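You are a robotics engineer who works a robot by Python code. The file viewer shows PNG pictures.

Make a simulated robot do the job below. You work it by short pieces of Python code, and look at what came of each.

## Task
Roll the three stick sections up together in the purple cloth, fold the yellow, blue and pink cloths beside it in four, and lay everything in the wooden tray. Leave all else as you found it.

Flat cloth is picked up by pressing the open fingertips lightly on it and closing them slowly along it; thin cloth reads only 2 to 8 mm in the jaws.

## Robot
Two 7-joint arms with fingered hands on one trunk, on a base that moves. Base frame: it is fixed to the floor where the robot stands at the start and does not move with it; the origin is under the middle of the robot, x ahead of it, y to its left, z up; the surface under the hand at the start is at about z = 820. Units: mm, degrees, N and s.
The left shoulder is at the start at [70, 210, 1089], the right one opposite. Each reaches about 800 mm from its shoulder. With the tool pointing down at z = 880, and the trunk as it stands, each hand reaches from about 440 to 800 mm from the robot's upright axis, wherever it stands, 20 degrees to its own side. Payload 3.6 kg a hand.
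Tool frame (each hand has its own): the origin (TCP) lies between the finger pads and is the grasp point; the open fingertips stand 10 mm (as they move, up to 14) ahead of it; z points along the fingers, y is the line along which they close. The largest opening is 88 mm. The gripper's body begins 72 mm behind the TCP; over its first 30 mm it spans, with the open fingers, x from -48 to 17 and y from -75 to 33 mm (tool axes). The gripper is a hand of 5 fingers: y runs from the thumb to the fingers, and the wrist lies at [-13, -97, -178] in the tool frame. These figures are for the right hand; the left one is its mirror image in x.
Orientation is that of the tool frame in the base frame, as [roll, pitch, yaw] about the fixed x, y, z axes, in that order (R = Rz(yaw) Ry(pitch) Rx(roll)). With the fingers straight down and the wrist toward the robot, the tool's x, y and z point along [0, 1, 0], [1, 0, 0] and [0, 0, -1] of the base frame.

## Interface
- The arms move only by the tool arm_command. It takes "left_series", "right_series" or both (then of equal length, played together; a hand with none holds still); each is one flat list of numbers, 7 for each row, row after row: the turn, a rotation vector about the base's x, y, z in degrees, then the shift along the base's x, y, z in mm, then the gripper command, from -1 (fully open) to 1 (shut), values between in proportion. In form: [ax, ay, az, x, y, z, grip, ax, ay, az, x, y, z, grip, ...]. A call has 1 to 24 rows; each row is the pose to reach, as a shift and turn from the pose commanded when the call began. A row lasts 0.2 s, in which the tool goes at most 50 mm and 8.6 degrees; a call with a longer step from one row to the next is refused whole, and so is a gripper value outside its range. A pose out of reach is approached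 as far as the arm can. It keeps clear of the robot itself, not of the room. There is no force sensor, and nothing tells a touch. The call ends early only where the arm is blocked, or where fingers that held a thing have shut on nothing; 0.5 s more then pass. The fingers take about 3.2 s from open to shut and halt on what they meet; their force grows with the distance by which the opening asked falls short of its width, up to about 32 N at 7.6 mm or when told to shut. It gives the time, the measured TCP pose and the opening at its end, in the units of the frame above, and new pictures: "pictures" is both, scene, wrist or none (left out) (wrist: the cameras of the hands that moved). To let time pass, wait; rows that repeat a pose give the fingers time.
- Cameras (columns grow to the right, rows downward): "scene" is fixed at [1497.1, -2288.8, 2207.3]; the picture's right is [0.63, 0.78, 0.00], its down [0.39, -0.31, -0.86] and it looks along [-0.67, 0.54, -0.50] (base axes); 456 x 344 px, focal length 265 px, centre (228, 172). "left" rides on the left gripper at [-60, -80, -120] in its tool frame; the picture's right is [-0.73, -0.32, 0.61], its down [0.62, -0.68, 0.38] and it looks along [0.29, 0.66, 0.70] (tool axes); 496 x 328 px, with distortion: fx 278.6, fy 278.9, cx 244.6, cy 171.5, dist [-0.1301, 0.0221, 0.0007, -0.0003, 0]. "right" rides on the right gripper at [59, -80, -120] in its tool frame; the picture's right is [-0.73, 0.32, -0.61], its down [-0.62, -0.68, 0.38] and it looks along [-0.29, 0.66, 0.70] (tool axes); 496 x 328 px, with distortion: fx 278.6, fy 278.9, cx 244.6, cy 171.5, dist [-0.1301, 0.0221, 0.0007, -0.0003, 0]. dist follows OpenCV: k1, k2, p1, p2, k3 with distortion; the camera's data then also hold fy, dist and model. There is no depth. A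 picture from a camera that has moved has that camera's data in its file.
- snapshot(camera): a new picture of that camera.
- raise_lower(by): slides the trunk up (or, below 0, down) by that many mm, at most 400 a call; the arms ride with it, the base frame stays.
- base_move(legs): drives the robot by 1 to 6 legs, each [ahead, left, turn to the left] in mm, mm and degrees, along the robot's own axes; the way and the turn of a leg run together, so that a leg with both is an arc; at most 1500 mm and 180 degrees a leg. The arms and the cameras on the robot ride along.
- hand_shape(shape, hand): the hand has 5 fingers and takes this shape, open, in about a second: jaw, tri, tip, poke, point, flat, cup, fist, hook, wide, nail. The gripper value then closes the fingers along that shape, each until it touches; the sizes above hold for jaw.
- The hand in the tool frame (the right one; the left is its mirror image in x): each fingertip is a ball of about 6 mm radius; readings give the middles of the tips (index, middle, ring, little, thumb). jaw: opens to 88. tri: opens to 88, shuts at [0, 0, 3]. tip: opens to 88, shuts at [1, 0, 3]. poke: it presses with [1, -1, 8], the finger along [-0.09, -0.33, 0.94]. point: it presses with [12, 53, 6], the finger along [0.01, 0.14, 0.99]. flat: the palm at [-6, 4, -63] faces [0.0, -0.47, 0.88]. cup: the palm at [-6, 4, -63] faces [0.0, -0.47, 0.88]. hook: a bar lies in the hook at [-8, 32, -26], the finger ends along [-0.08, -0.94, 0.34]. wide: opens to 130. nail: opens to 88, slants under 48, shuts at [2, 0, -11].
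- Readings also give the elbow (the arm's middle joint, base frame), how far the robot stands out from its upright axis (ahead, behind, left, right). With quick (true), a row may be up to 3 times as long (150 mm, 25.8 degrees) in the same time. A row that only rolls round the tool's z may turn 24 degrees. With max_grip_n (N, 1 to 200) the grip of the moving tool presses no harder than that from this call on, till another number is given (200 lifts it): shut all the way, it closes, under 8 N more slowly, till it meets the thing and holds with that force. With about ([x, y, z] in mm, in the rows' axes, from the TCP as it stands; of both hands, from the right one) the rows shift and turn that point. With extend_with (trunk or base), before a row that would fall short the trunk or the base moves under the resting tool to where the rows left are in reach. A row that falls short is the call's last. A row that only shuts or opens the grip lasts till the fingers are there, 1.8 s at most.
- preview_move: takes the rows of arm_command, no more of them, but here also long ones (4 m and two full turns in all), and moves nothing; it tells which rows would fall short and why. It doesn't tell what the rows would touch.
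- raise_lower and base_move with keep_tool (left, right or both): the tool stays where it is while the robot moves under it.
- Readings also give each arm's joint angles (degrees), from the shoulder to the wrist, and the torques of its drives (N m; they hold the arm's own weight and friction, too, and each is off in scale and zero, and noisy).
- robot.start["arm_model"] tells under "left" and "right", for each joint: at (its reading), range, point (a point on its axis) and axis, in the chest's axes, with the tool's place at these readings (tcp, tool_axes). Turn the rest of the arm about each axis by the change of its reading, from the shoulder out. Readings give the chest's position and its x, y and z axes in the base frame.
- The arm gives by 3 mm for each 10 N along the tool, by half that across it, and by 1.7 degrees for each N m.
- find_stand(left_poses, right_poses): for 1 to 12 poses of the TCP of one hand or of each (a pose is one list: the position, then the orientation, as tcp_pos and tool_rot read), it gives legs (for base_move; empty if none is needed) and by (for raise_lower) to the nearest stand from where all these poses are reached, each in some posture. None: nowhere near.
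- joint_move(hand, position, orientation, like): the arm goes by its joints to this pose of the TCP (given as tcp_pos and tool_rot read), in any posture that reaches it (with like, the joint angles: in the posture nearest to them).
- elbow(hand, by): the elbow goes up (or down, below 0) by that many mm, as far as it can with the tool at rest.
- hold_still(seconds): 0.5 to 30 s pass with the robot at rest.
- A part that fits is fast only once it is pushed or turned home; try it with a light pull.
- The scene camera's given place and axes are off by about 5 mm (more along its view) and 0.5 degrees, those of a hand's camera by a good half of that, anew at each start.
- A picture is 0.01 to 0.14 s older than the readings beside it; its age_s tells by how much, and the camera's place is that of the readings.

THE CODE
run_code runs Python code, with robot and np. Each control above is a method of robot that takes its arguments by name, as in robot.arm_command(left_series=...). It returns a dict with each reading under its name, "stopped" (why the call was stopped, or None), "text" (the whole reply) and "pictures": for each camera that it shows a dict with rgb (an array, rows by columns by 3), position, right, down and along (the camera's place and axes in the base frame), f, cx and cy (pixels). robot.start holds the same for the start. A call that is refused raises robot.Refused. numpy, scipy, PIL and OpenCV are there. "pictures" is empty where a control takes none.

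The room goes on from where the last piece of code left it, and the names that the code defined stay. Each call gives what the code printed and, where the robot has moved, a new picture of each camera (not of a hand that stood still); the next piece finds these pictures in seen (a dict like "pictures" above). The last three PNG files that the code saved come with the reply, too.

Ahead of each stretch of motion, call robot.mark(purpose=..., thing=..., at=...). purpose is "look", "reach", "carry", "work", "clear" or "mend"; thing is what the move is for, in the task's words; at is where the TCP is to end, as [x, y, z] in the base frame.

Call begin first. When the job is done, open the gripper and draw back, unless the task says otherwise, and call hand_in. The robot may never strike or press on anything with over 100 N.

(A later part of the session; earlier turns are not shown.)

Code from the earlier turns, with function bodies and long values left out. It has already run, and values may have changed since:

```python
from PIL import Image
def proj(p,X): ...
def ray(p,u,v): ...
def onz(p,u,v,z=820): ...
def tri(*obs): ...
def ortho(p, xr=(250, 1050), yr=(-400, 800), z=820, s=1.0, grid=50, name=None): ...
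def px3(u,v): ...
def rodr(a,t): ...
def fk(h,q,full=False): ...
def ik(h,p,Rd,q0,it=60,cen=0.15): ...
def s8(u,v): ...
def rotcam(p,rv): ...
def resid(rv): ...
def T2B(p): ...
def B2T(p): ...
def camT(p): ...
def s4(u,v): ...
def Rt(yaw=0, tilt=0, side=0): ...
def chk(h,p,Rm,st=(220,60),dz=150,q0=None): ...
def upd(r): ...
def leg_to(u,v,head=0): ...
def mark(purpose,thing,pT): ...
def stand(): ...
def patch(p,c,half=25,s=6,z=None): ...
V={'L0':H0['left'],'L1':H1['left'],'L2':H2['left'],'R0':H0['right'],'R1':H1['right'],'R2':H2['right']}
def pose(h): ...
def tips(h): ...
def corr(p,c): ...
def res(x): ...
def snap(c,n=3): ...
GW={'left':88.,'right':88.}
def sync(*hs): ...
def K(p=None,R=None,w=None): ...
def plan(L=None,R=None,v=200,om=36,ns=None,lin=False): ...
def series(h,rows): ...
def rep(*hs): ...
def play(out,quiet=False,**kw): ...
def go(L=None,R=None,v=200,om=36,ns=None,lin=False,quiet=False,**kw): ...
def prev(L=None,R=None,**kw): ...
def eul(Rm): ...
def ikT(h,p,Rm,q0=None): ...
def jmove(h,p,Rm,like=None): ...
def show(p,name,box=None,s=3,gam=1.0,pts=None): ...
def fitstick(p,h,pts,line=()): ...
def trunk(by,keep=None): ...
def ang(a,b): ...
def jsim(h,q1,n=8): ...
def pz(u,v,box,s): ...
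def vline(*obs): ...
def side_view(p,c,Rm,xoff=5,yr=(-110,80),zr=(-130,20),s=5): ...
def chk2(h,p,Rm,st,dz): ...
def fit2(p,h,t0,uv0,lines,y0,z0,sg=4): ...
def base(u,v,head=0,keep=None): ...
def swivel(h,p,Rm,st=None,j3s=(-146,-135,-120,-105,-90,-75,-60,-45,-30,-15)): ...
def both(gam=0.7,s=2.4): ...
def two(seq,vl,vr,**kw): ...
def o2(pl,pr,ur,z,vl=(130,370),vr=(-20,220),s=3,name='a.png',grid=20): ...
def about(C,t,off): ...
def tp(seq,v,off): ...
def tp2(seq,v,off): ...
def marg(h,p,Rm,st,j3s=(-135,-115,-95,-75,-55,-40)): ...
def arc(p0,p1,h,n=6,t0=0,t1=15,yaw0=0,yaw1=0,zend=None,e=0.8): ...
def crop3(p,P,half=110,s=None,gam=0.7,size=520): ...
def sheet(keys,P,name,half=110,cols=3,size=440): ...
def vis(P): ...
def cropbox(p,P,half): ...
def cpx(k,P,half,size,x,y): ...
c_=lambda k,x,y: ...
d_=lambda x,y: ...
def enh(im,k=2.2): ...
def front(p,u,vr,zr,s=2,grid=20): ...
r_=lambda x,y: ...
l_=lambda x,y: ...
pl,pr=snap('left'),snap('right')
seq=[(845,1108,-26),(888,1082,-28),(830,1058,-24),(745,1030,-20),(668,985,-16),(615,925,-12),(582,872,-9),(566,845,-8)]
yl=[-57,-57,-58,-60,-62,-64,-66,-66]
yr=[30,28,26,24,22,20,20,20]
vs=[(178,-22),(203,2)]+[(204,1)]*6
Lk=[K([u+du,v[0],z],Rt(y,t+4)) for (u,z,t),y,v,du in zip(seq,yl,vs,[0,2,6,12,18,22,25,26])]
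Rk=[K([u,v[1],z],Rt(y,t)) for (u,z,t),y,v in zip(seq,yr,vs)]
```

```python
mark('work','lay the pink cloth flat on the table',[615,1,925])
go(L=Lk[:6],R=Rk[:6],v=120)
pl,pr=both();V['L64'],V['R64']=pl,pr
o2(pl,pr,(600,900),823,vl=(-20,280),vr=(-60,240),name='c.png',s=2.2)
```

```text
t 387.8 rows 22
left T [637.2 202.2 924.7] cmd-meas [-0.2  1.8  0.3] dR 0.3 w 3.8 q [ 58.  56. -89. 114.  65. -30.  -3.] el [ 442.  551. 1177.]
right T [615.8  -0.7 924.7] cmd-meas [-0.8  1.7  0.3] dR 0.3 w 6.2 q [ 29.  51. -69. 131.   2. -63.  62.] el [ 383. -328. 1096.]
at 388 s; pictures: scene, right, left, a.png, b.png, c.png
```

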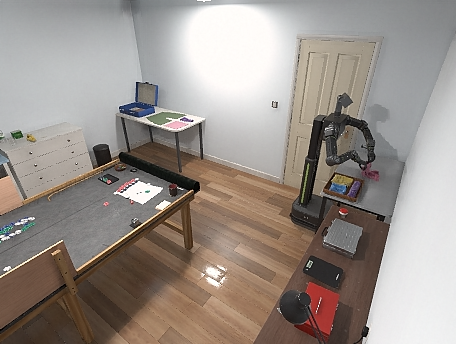

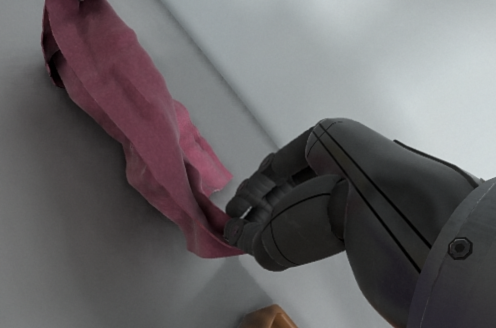

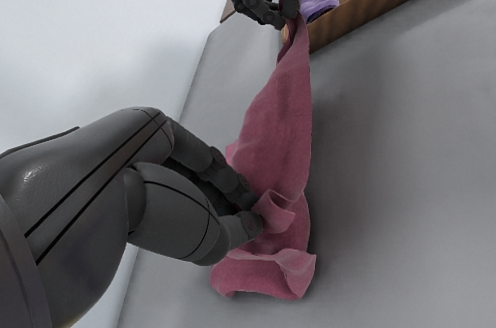

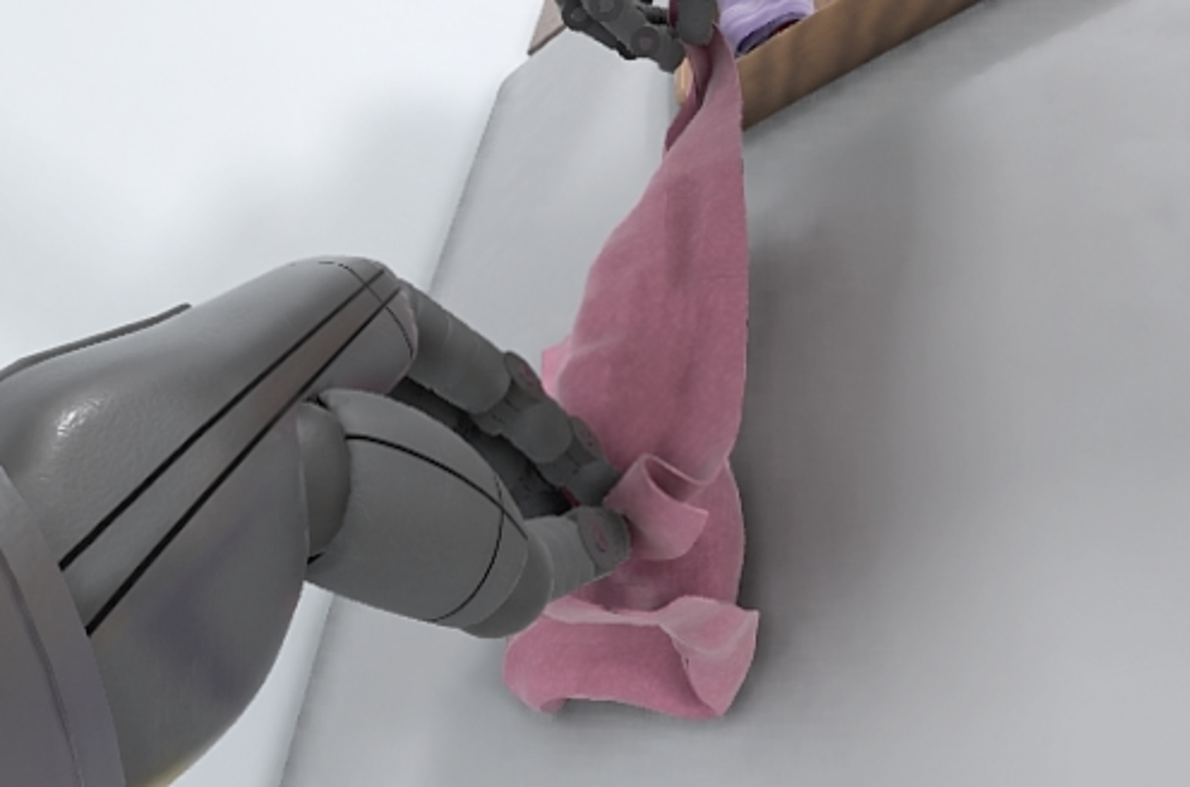

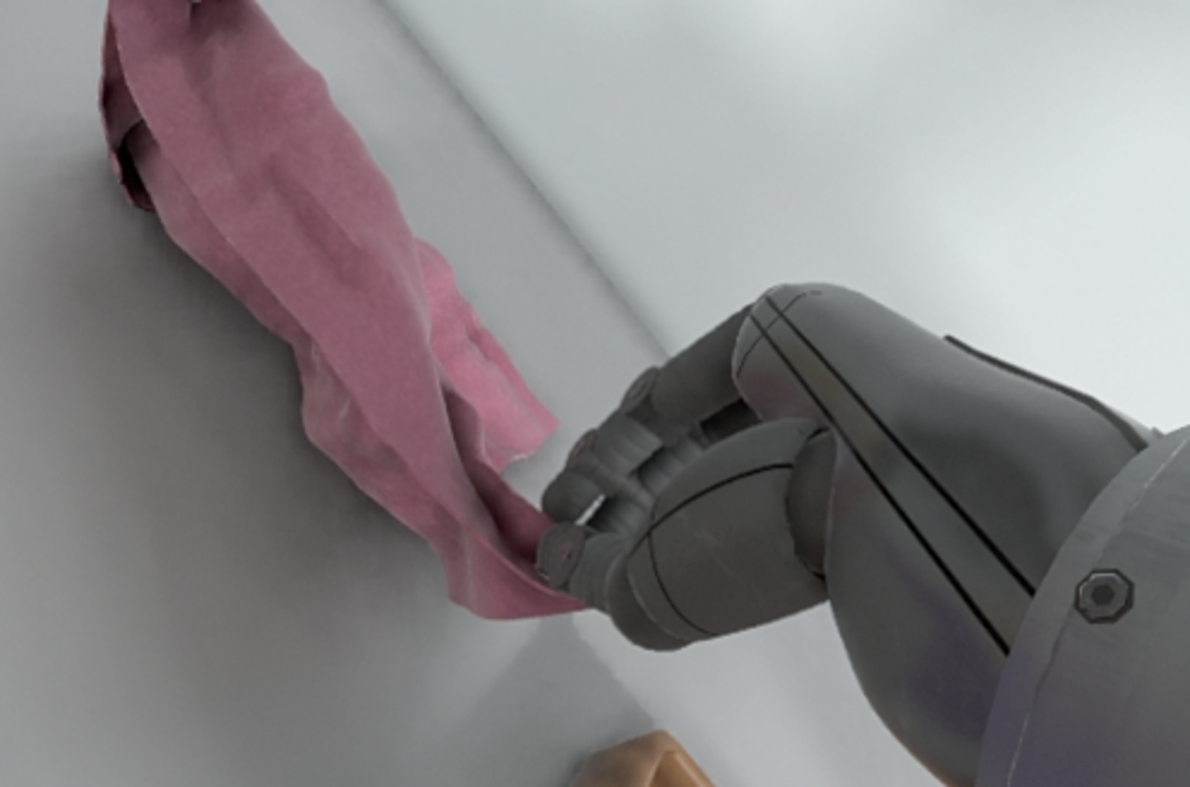

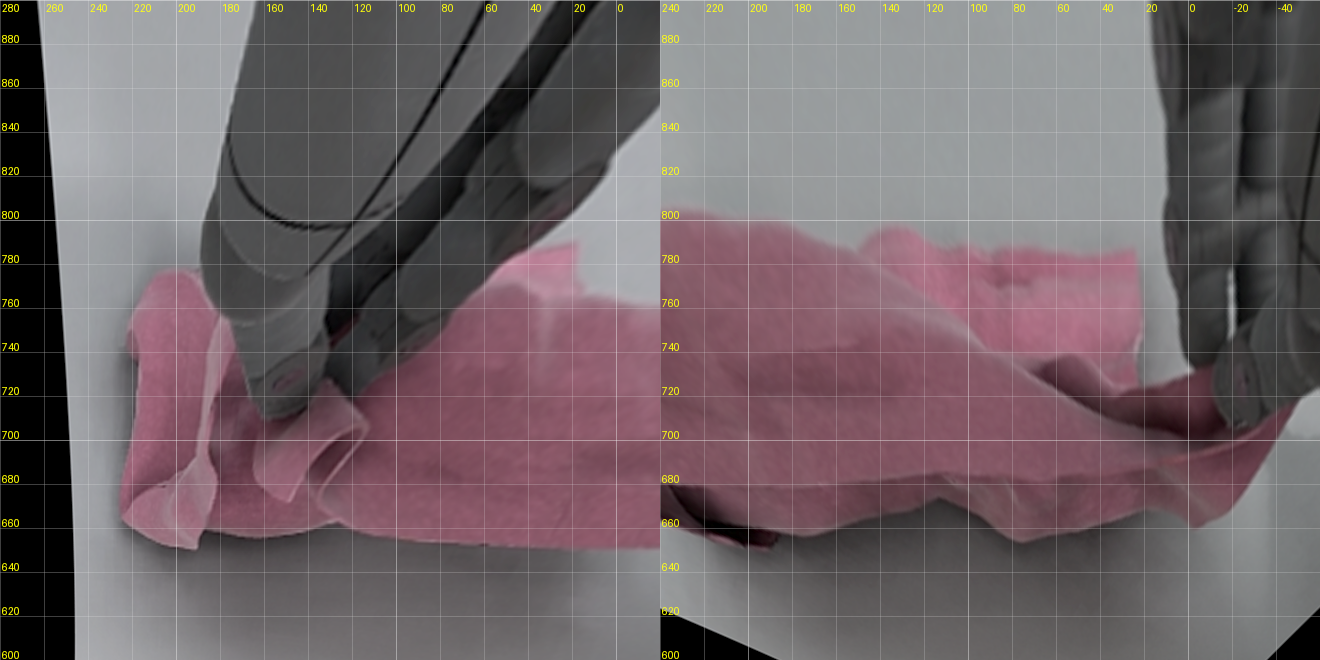

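```python
st=stand()
seq=[(612,985,-10,32,-62),(605,1050,-10,40,-62),(600,1102,-10,44,-62),(635,1076,-10,42,-62),(700,1048,-8,36,-62),(770,1000,-5,30,-64),(825,935,0,24,-68),(856,880,4,20,-72),(868,848,5,18,-74)]
Lk=[K([u+d,204,z],Rt(yl,t+2)) for (u,z,t,yr,yl),d in zip(seq,[15,8,0,-2,-8,-14,-20,-24,-26])];Rk=[K([u,2,z],Rt(yr,t)) for u,z,t,yr,yl in seq]
prev(L=Lk,R=Rk,v=120)
for a,b in zip(Lk,Rk): print(marg('left',a['p'],a['R'],st),marg('right',b['p'],b['R'],st),[el.round().tolist() for q,m,el in swivel('left',a['p'],a['R'],st,(-90,))])
```

```text
27 rows: left hand would fall short: row 24 (row 24: the arm is stretched; short by 14.0 mm and 1.0 degrees; the last pose is in reach with the trunk moved by -50.0 mm; with extend_with the robot looks for a place from which the rows are in reach)
12/22/22/22/22/22 9/9/9/9/9/9 [[432.0, 560.0, 1211.0]]
12/14/14/14/14/14 4/4/4/4/4/4 [[426.0, 571.0, 1244.0]]
10/10/10/10/10/10 2/2/2/2/2/2 [[421.0, 577.0, 1272.0]]
12/18/18/18/18/14 10/10/10/10/10/8 [[436.0, 566.0, 1258.0]]
12/32/33/32/21/10 12/24/24/24/16/7 [[469.0, 540.0, 1245.0]]
12/32/41/30/18/9 12/32/36/27/18/10 [[506.0, 497.0, 1223.0]]
6/32/36/26/17/9 12/32/39/30/22/16 [[538.0, 432.0, 1194.0]]
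0/24/28/23/18/14 12/32/41/35/28/24 [[554.0, 348.0, 1169.0]]
x/x/x/x/x/x 12/32/33/33/30/27 []
at 388 s; pictures: scene
```

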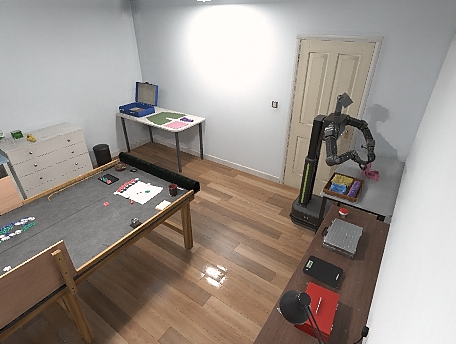

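```python
seq=[(620,985,-8,32,-62),(616,1050,-6,40,-62),(612,1104,-6,44,-62),(642,1077,-6,42,-62),(705,1050,-6,36,-61),(772,1002,-5,30,-60),(825,938,-2,24,-58),(853,884,0,20,-56),(864,850,0,18,-54)]
Lk=[K([u+d,204,z],Rt(yl,t-2)) for (u,z,t,yr,yl),d in zip(seq,[15,8,0,-2,-8,-14,-20,-24,-26])];Rk=[K([u,2,z],Rt(yr,t)) for u,z,t,yr,yl in seq]
prev(L=Lk,R=Rk,v=120)
print([(marg('left',a['p'],a['R'],st),marg('right',b['p'],b['R'],st)) for a,b in list(zip(Lk,Rk))[2::3]])
mark('mend','pink cloth: its side strip wrapped under',[612,2,1104])
go(L=Lk[:3],R=Rk[:3],v=130)
pl,pr=both();V['L65'],V['R65']=pl,pr
ps=snap('scene',8);show(ps,'c.png',box=(340,130,400,200),s=12,gam=0.8)
```

```text
27 rows: every row is in reach
[('12/12/12/12/12/12', '7/7/7/7/7/0'), ('12/32/46/35/24/14', '12/32/36/27/18/10'), ('-9/22/40/40/34/29', '12/32/39/38/35/31')]
t 390.3 rows 9
left T [ 612.4  202.2 1103.7] cmd-meas [-0.4  1.8  0.3] dR 0.2 w 3.8 q [ 77.  64. -78. 133.  79. -50.   9.] el [ 432.  575. 1247.]
right T [ 611.9    0.4 1103.3] cmd-meas [0.1 1.6 0.7] dR 0.3 w 5.9 q [ 61.  58. -60. 139.  60. -67.  34.] el [ 436. -356. 1202.]
at 393 s; pictures: scene, right, left, a.png, b.png, c.png
```

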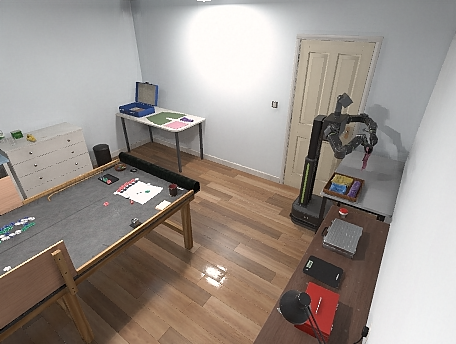

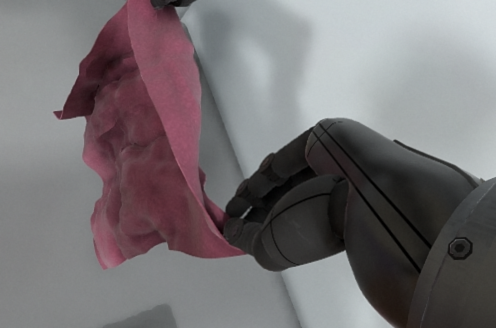

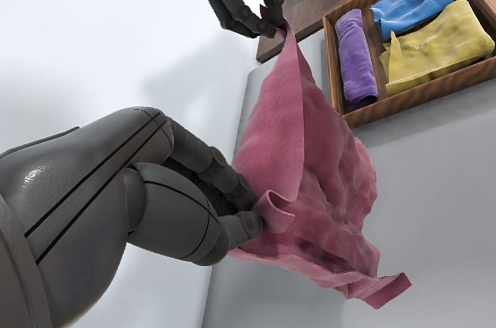

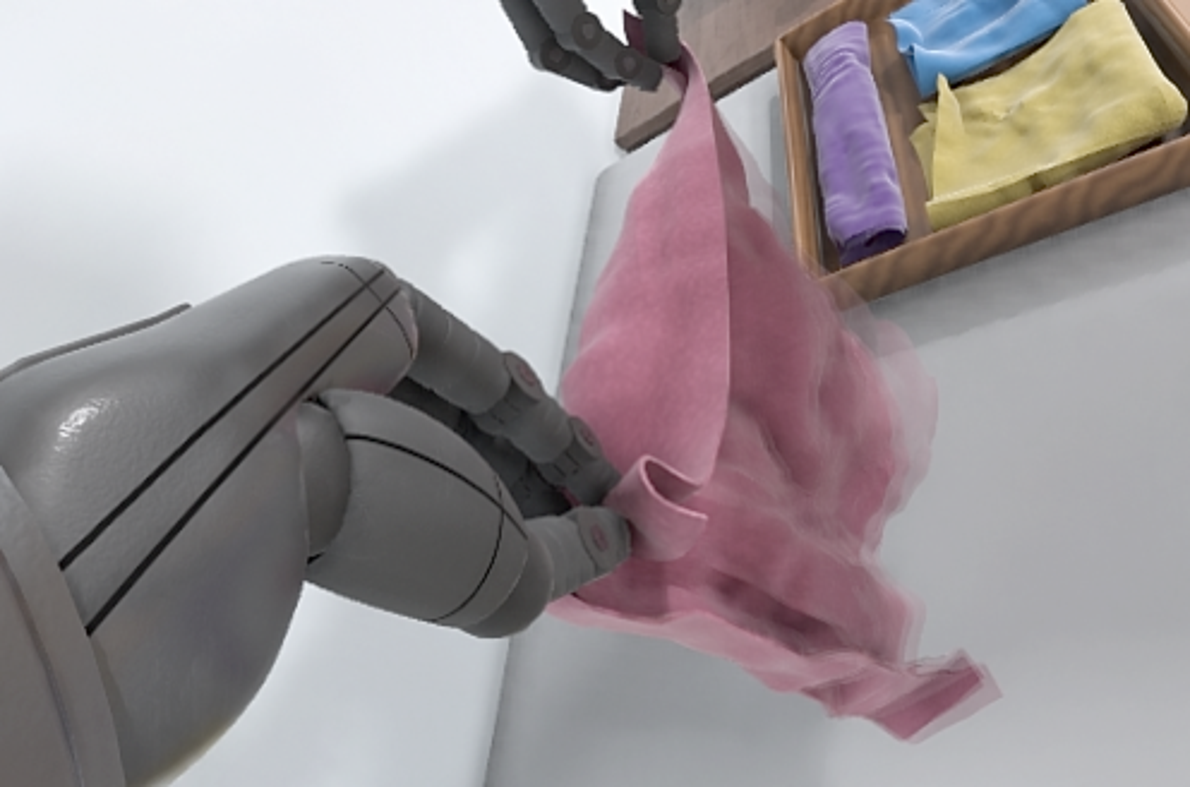

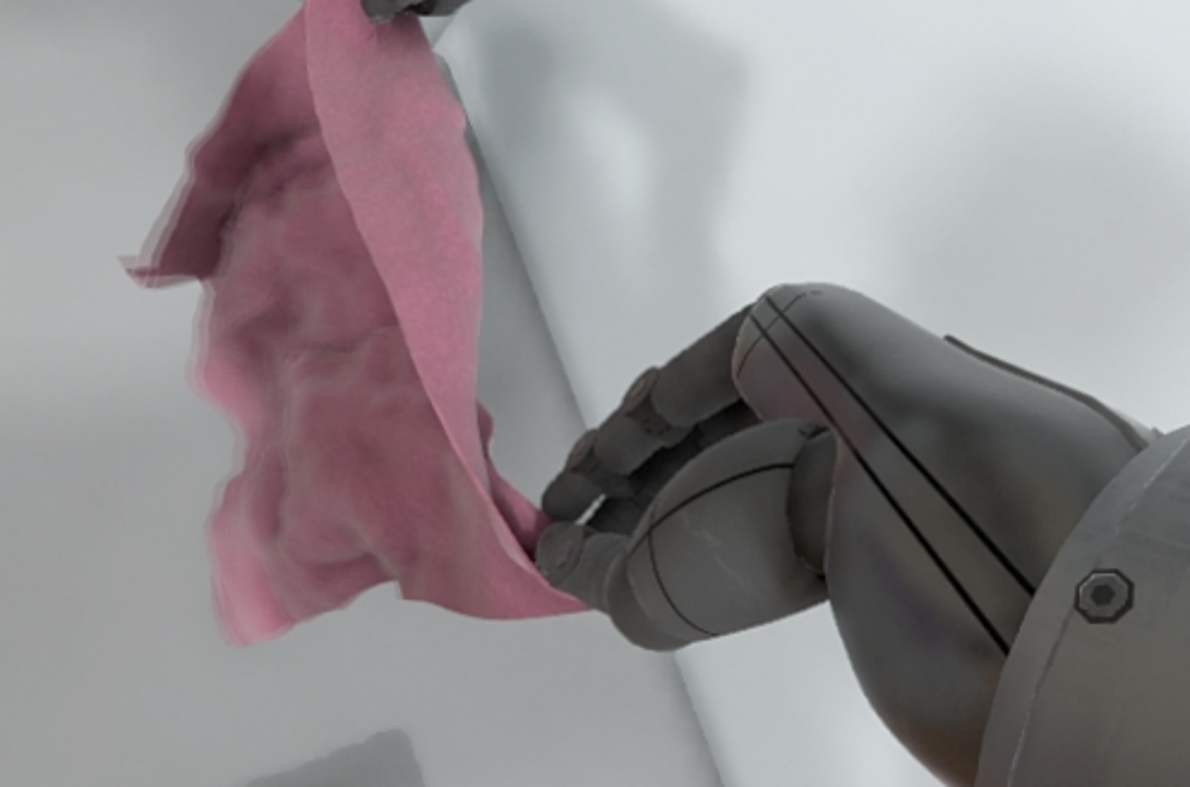

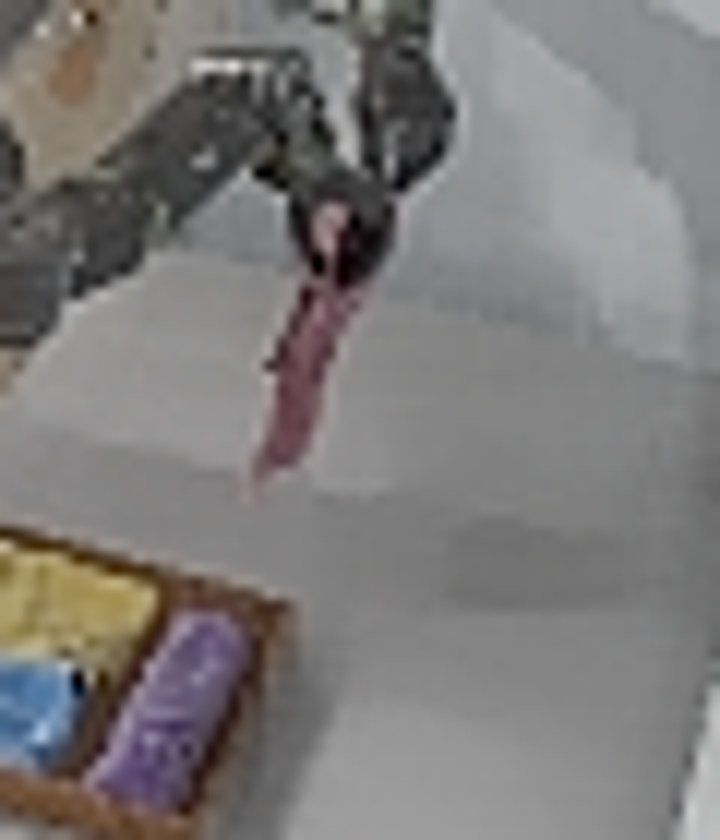

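```python
mark('work','lay the pink cloth flat on the table',[864,2,850])
go(L=Lk[3:],R=Rk[3:],v=115)
pl,pr=both();V['L66'],V['R66']=pl,pr
ps=snap('scene',8);show(ps,'c.png',box=(350,140,410,200),s=14,gam=0.8)
```

```text
t 398.4 rows 18
left T [838.5 201.3 849.9] cmd-meas [-0.5  2.7  0.1] dR 0.3 w 3.8 q [ 60.  21. -81.  48.  97. -37. -42.] el [ 533.  396. 1135.]
right T [864.8   0.  848.9] cmd-meas [-0.8  2.   1.1] dR 0.1 w 5.9 q [ 55.  16. -69.  51.  44. -41.  21.] el [ 522. -170. 1113.]
at 398 s; pictures: scene, right, left, a.png, b.png, c.png
```

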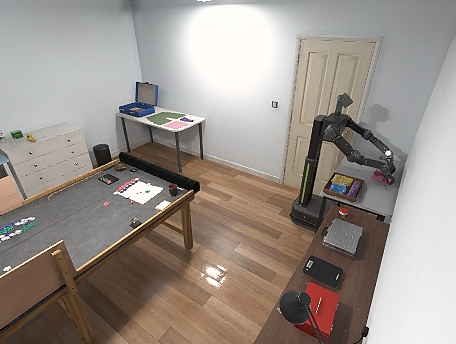

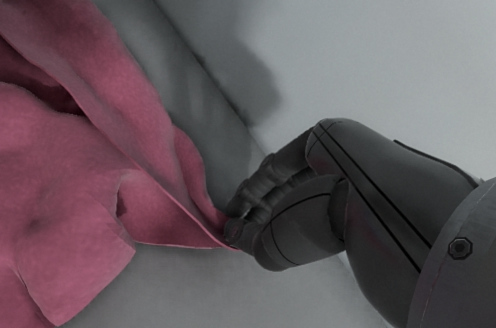

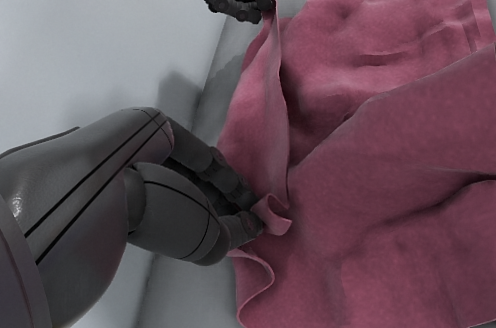

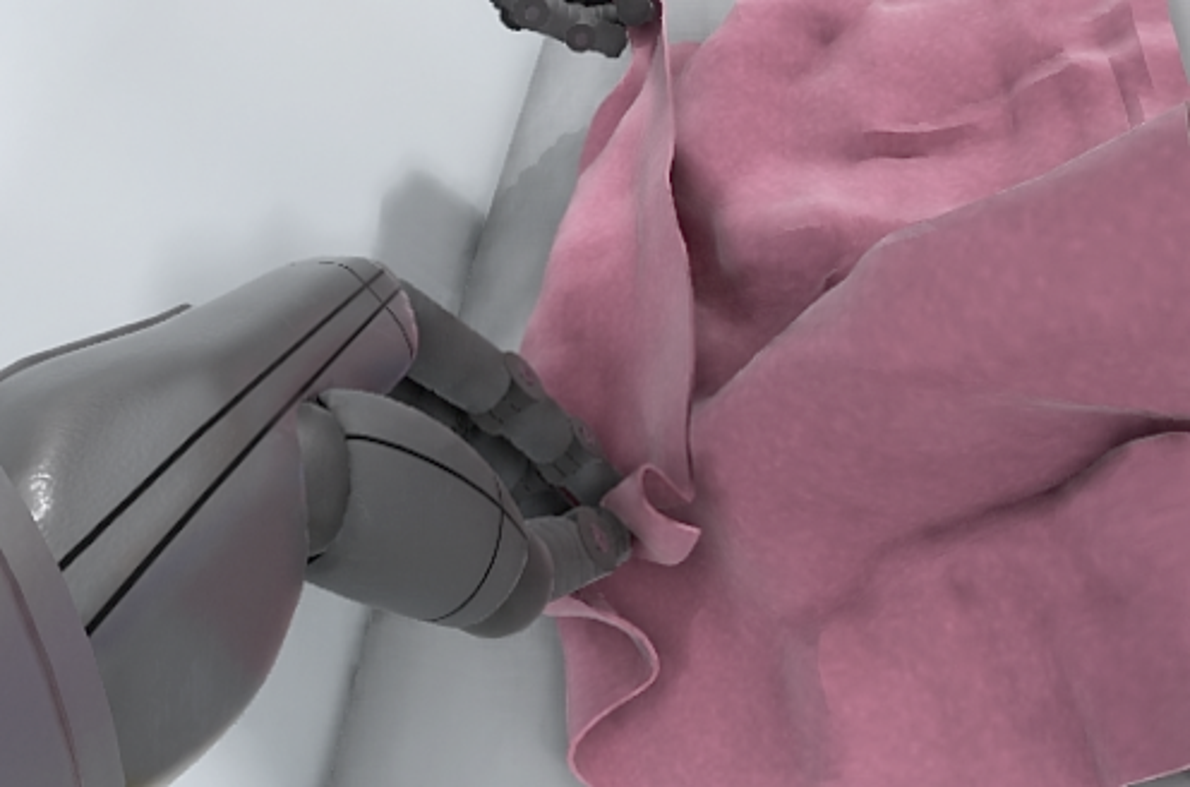

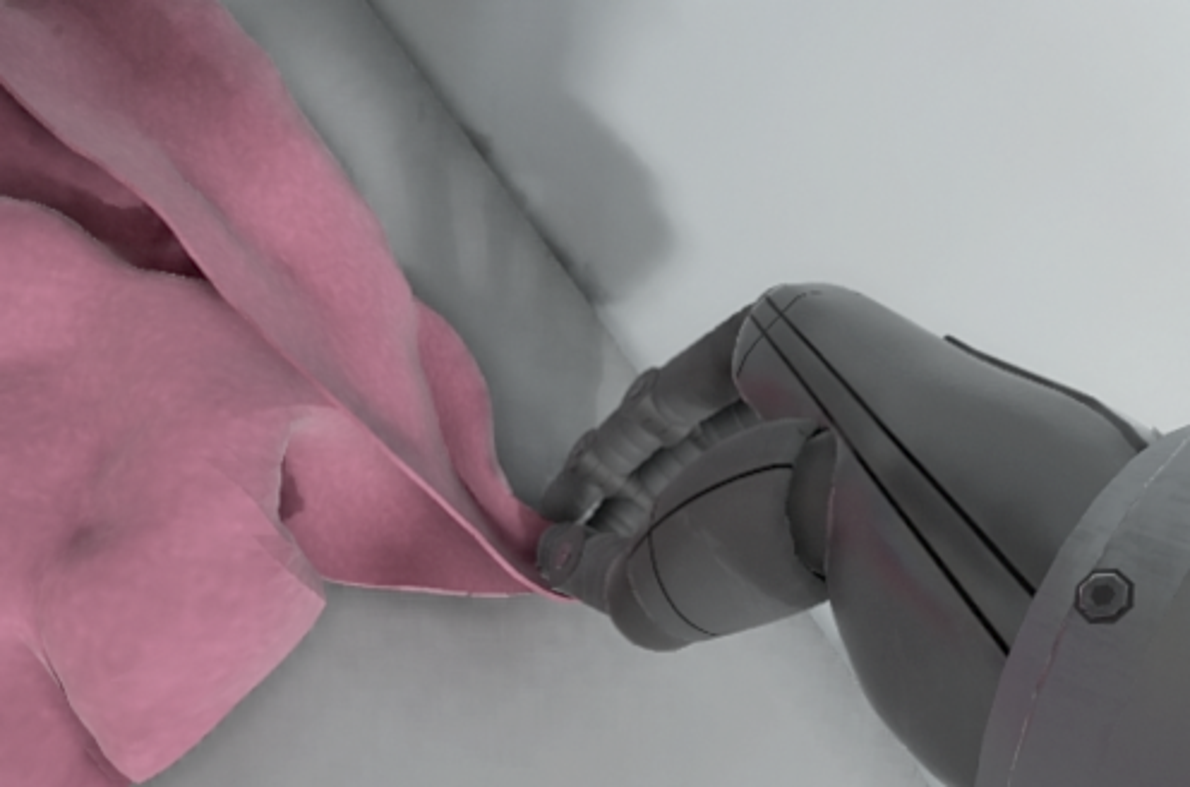

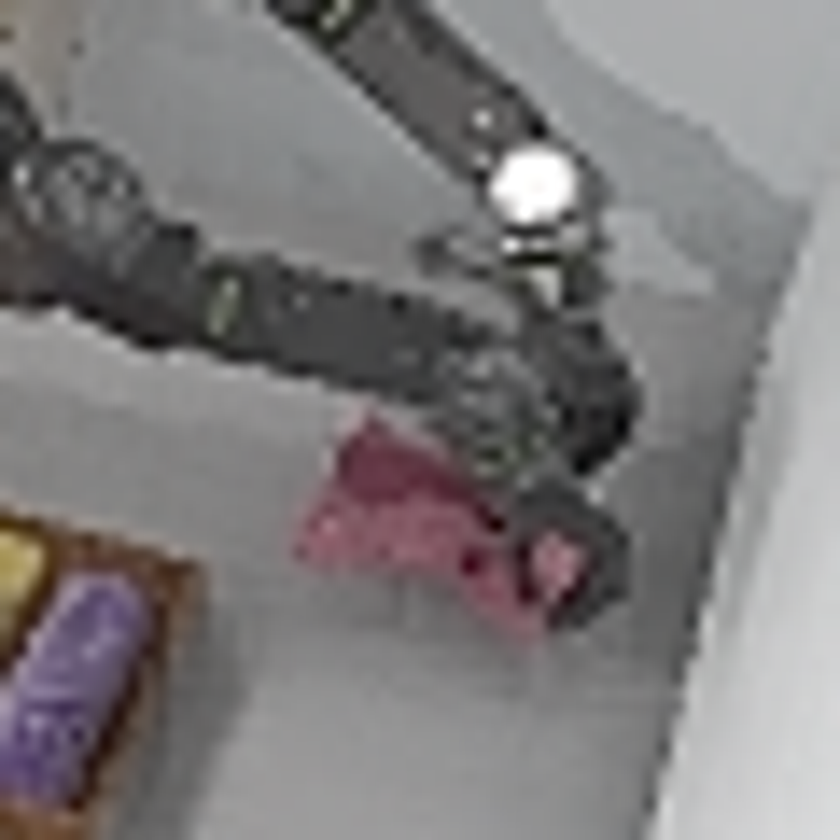

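```python
mark('clear','let go of the pink cloth',[690,0,965])
try: go(L=[K([840,205,852],Rt(-54,-2),22)],R=[K([866,2,851],Rt(18,0),20)],ns=[4],lin=True)
except RuntimeError as e: print(e);GW.update(left=22,right=20)
Lk=[K([848,206,885],Rt(-50,-2),26),K([790,222,950],Rt(-32,2),32),K([690,240,965],Rt(-18,2),34)]
Rk=[K([872,0,885],Rt(18,0),26),K([800,-8,950],Rt(16,2),32),K([690,-12,965],Rt(16,2),34)]
prev(L=Lk,R=Rk,v=170)
go(L=Lk,R=Rk,v=170)
pl,pr=both();V['L67'],V['R67']=pl,pr
o2(pl,pr,(600,920),826,vl=(0,300),vr=(-60,240),name='c.png',s=2.2)
```

```text
t 400.9 rows 4
left T [839.6 202.8 851.7] cmd-meas [0.4 2.2 0.3] dR 0.3 w 20.8 q [ 60.  21. -81.  48.  97. -37. -43.] el [ 533.  396. 1136.]
right T [866.3   0.2 850.3] cmd-meas [-0.3  1.8  0.7] dR 0.1 w 20.0 q [ 55.  16. -69.  51.  45. -41.  21.] el [ 524. -168. 1114.]
9 rows: every row is in reach
t 403.3 rows 9
left T [689.9 237.8 965.6] cmd-meas [ 0.1  2.2 -0.6] dR 0.2 w 32.9 q [ 68.  51. -90. 118.  40. -61.  60.] el [ 473.  534. 1200.]
right T [689.6 -14.1 965. ] cmd-meas [0.4 2.1 0. ] dR 0.2 w 32.9 q [ 50.  45. -68. 117.  35. -72.  53.] el [ 457. -306. 1135.]
at 403 s; pictures: scene, right, left, a.png, b.png, c.png
```

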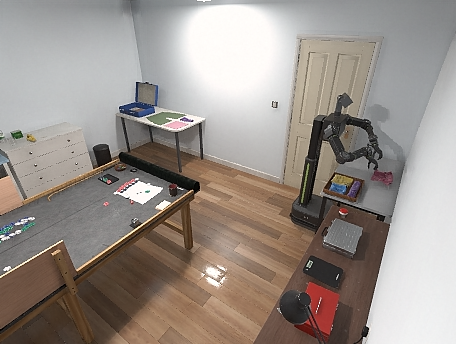

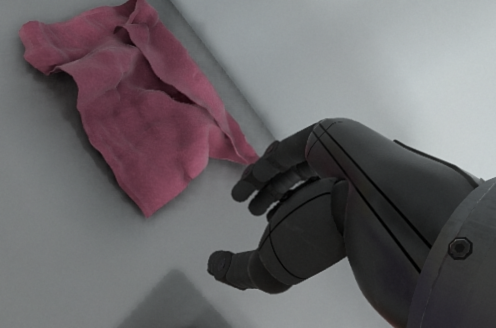

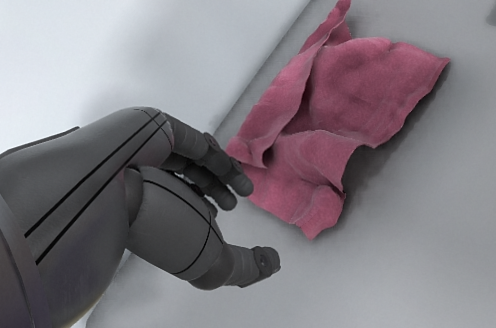

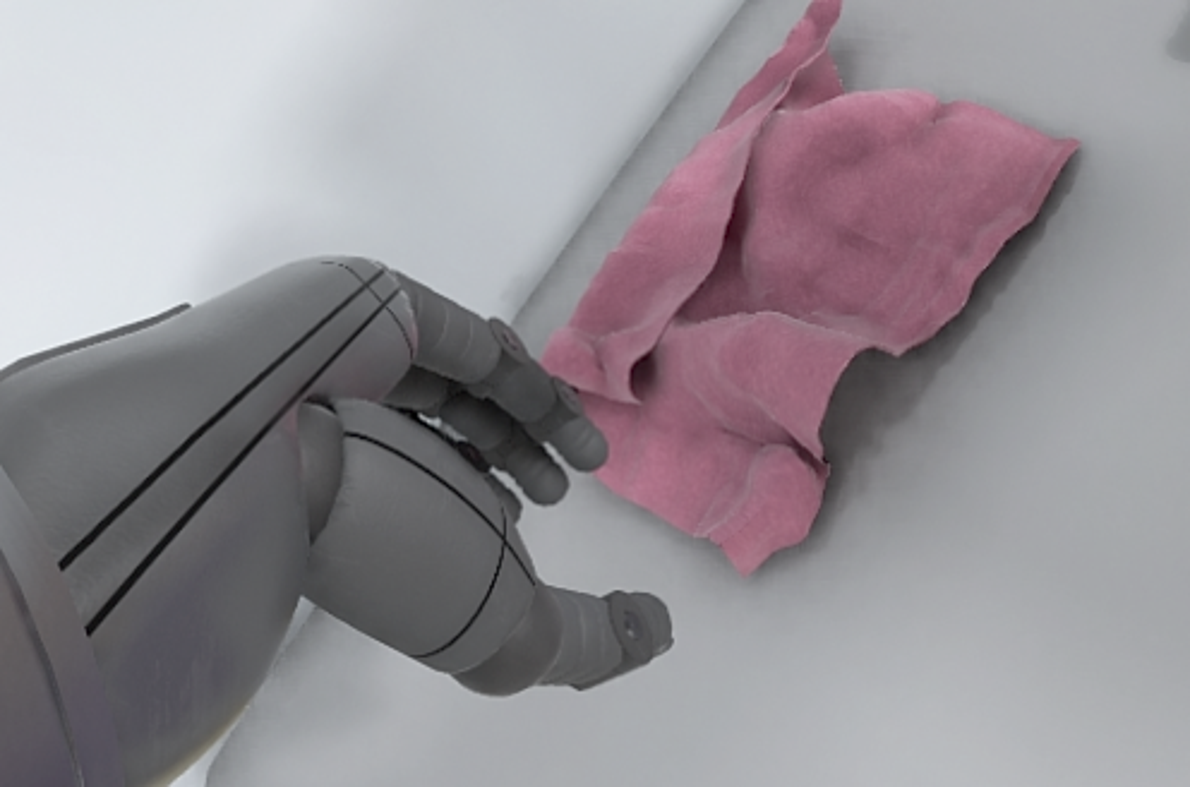

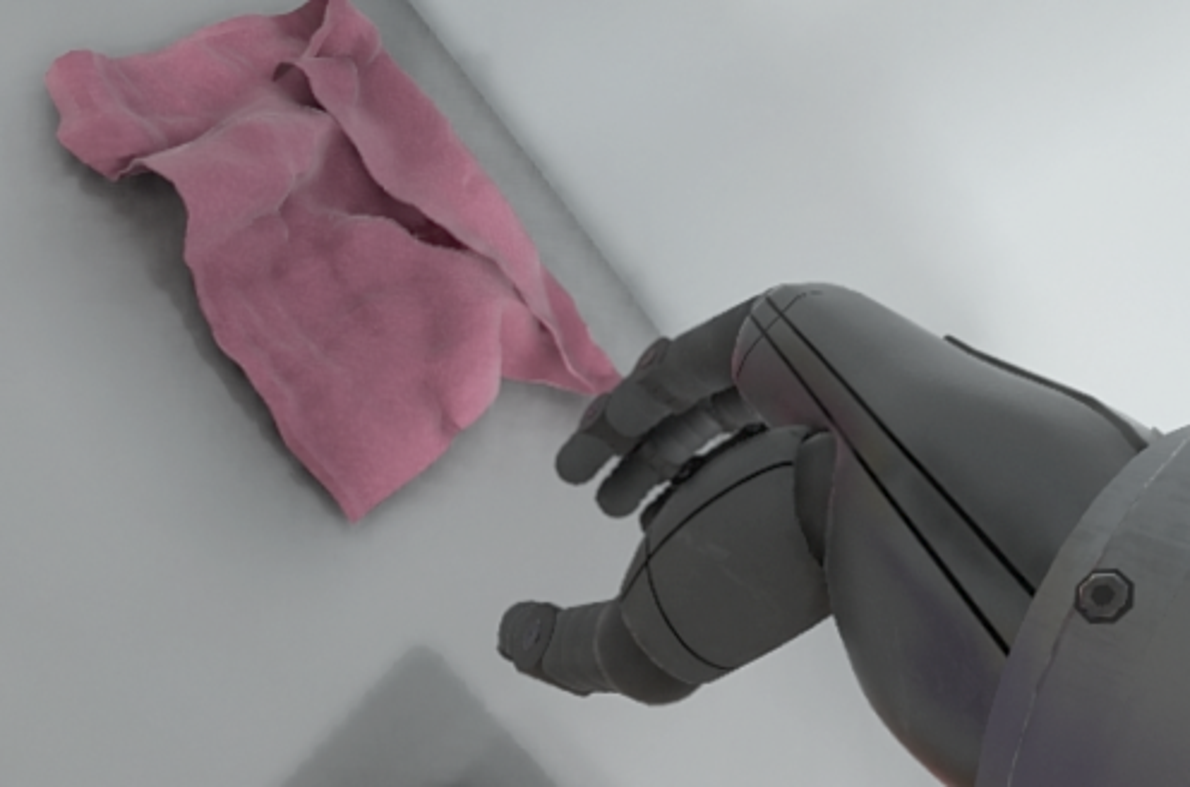

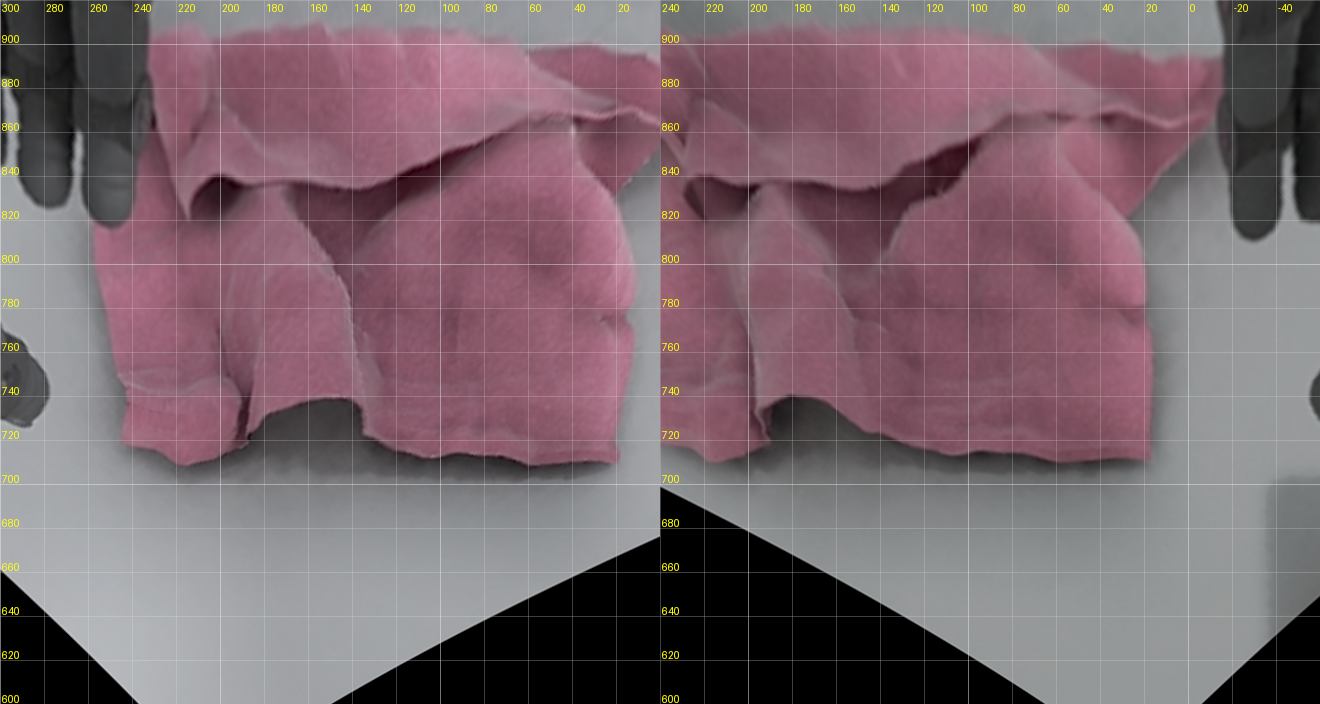

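```python
Lk=[K([728,228,890],Rt(-8,-2),33),K([739,224,827.6],Rt(-4,-3),33)]
Rk=[K([726,28,890],Rt(8,-2),33),K([737,40,827.8],Rt(4,-2),33)]
prev(L=Lk,R=Rk)
mark('reach','pink cloth, near corners',[737,40,828])
go(L=Lk,R=Rk,v=110)
print(tips('left'));print(tips('right'))
pl,pr=both()
o2(pl,pr,(670,810),824,vl=(150,290),vr=(-20,120),name='c.png',s=4.6)
```

```text
5 rows: every row is in reach
t 405.5 rows 8
left T [737.4 221.5 831.3] cmd-meas [ 1.6  2.5 -3.7] dR 0.3 w 32.7 q [ 54.  36. -92.  92.  16. -54.  80.] el [ 489.  467. 1123.]
right T [735.2  38.9 830.9] cmd-meas [ 1.8  1.1 -3.1] dR 0.2 w 33.2 q [ 42.  25. -74.  88.  12. -62.  67.] el [ 468. -214. 1068.]
[[759.4 214.8 829.5]
 [761.7 229.  829.3]
 [761.6 242.9 832.3]
 [765.  255.6 842.6]
 [715.4 223.1 828.9]]
[[757.7  45.9 829.5]
 [758.8  30.7 829.2]
 [759.8  17.6 830.8]
 [760.8   4.6 842.1]
 [713.6  35.9 827.6]]
at 406 s; pictures: scene, right, left, a.png, b.png, c.png
```

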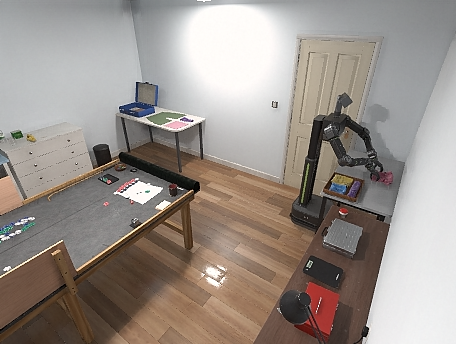

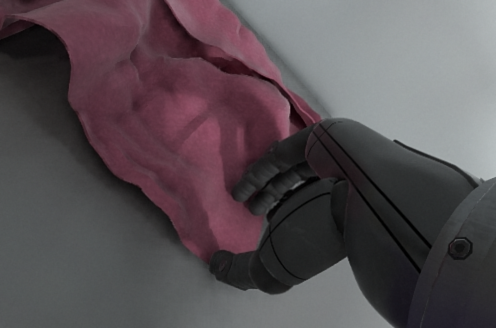

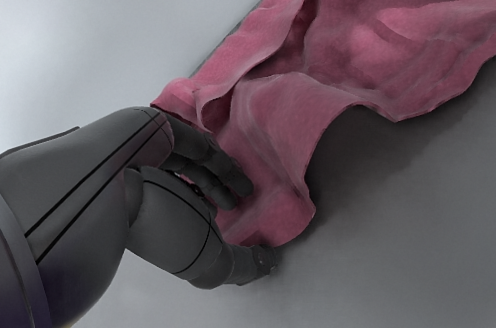

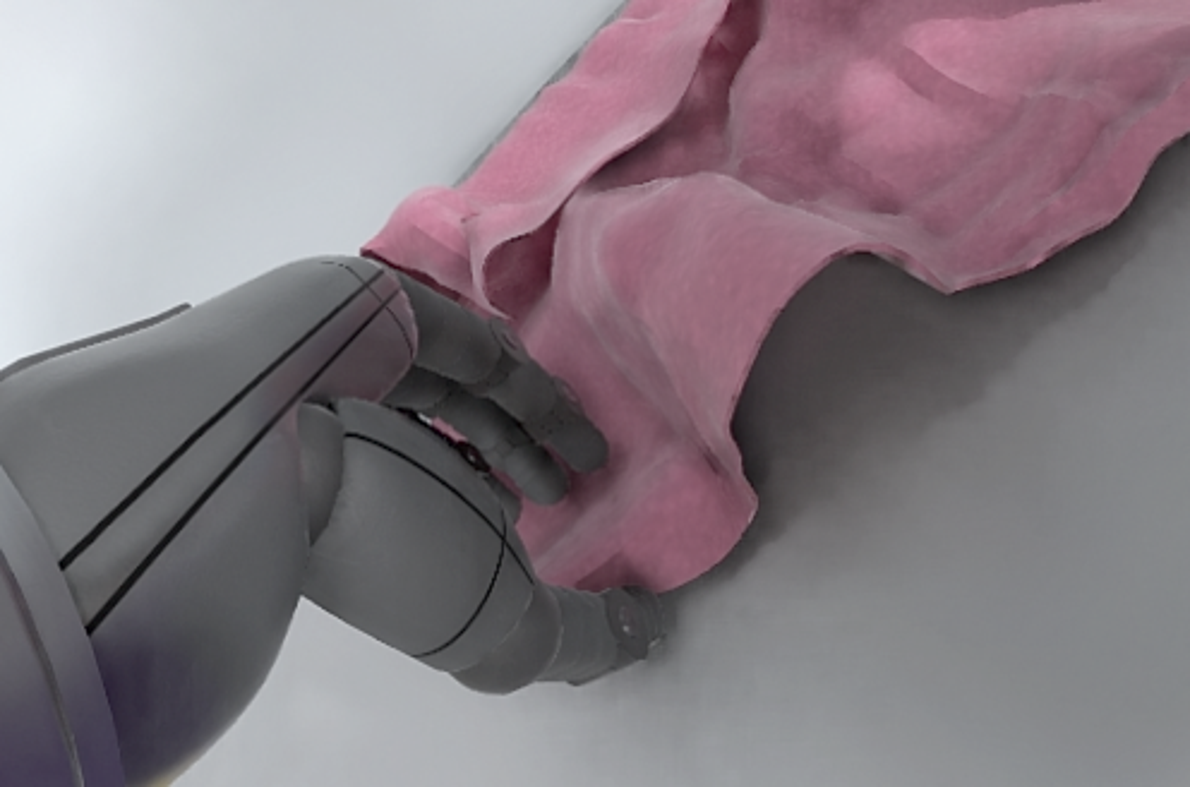

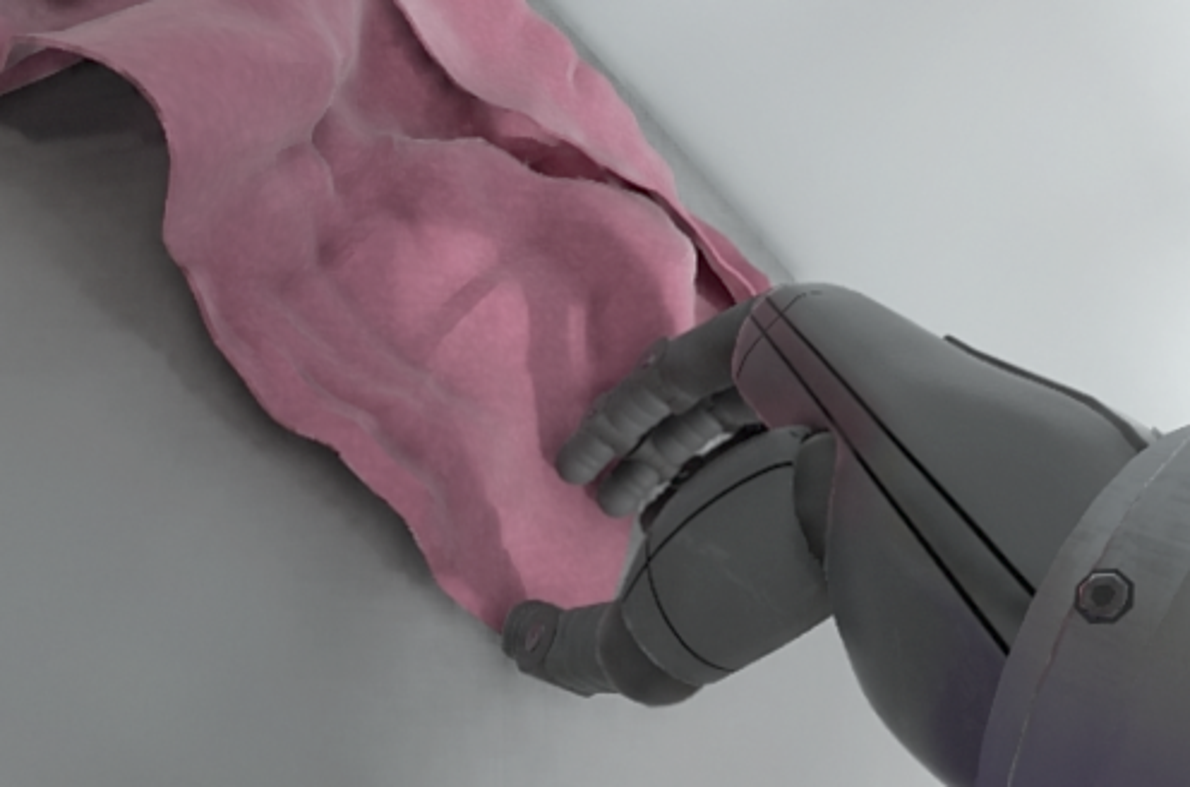

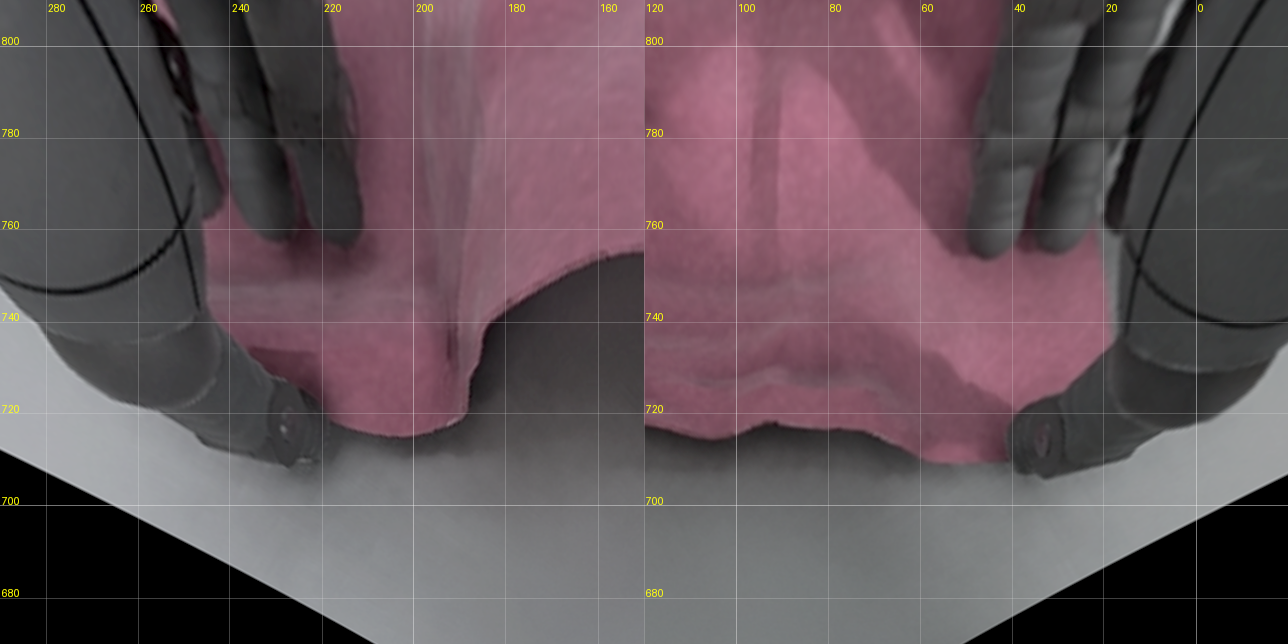

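```python
mark('work','pinch the near corners of the pink cloth',[737,40,828])
Lk=[K([740,224,827.8],Rt(-4,-5),22),K([740,224,827.2],Rt(-4,-11),0)]
Rk=[K([737,40,827.8],Rt(4,-4),22),K([737,40,827.3],Rt(4,-9),0)]
go(L=Lk,R=Rk,ns=[4,8],lin=True,max_grip_n=13)
print(tips('left'));print(tips('right'))
pl,pr=both()
```

```text
t 408.6 rows 12
left T [739.3 221.6 829. ] cmd-meas [ 0.7  2.4 -1.8] dR 0.3 w 5.9 q [ 50.  37. -91.  94.   1. -54.  87.] el [ 474.  472. 1108.]
right T [736.   39.1 829.5] cmd-meas [ 1.   0.9 -2.2] dR 0.2 w 7.6 q [ 38.  27. -74.  90.   0. -59.  72.] el [ 453. -220. 1058.]
[[749.2 215.7 827.5]
 [749.2 230.1 828.3]
 [746.4 244.9 829.1]
 [746.5 257.1 840.3]
 [737.5 219.8 828.2]]
[[744.9  44.9 828.2]
 [746.3  30.9 828. ]
 [742.2  16.7 829.5]
 [743.5   3.1 839.9]
 [733.8  40.  829. ]]
at 409 s; pictures: scene, right, left, a.png, b.png
```

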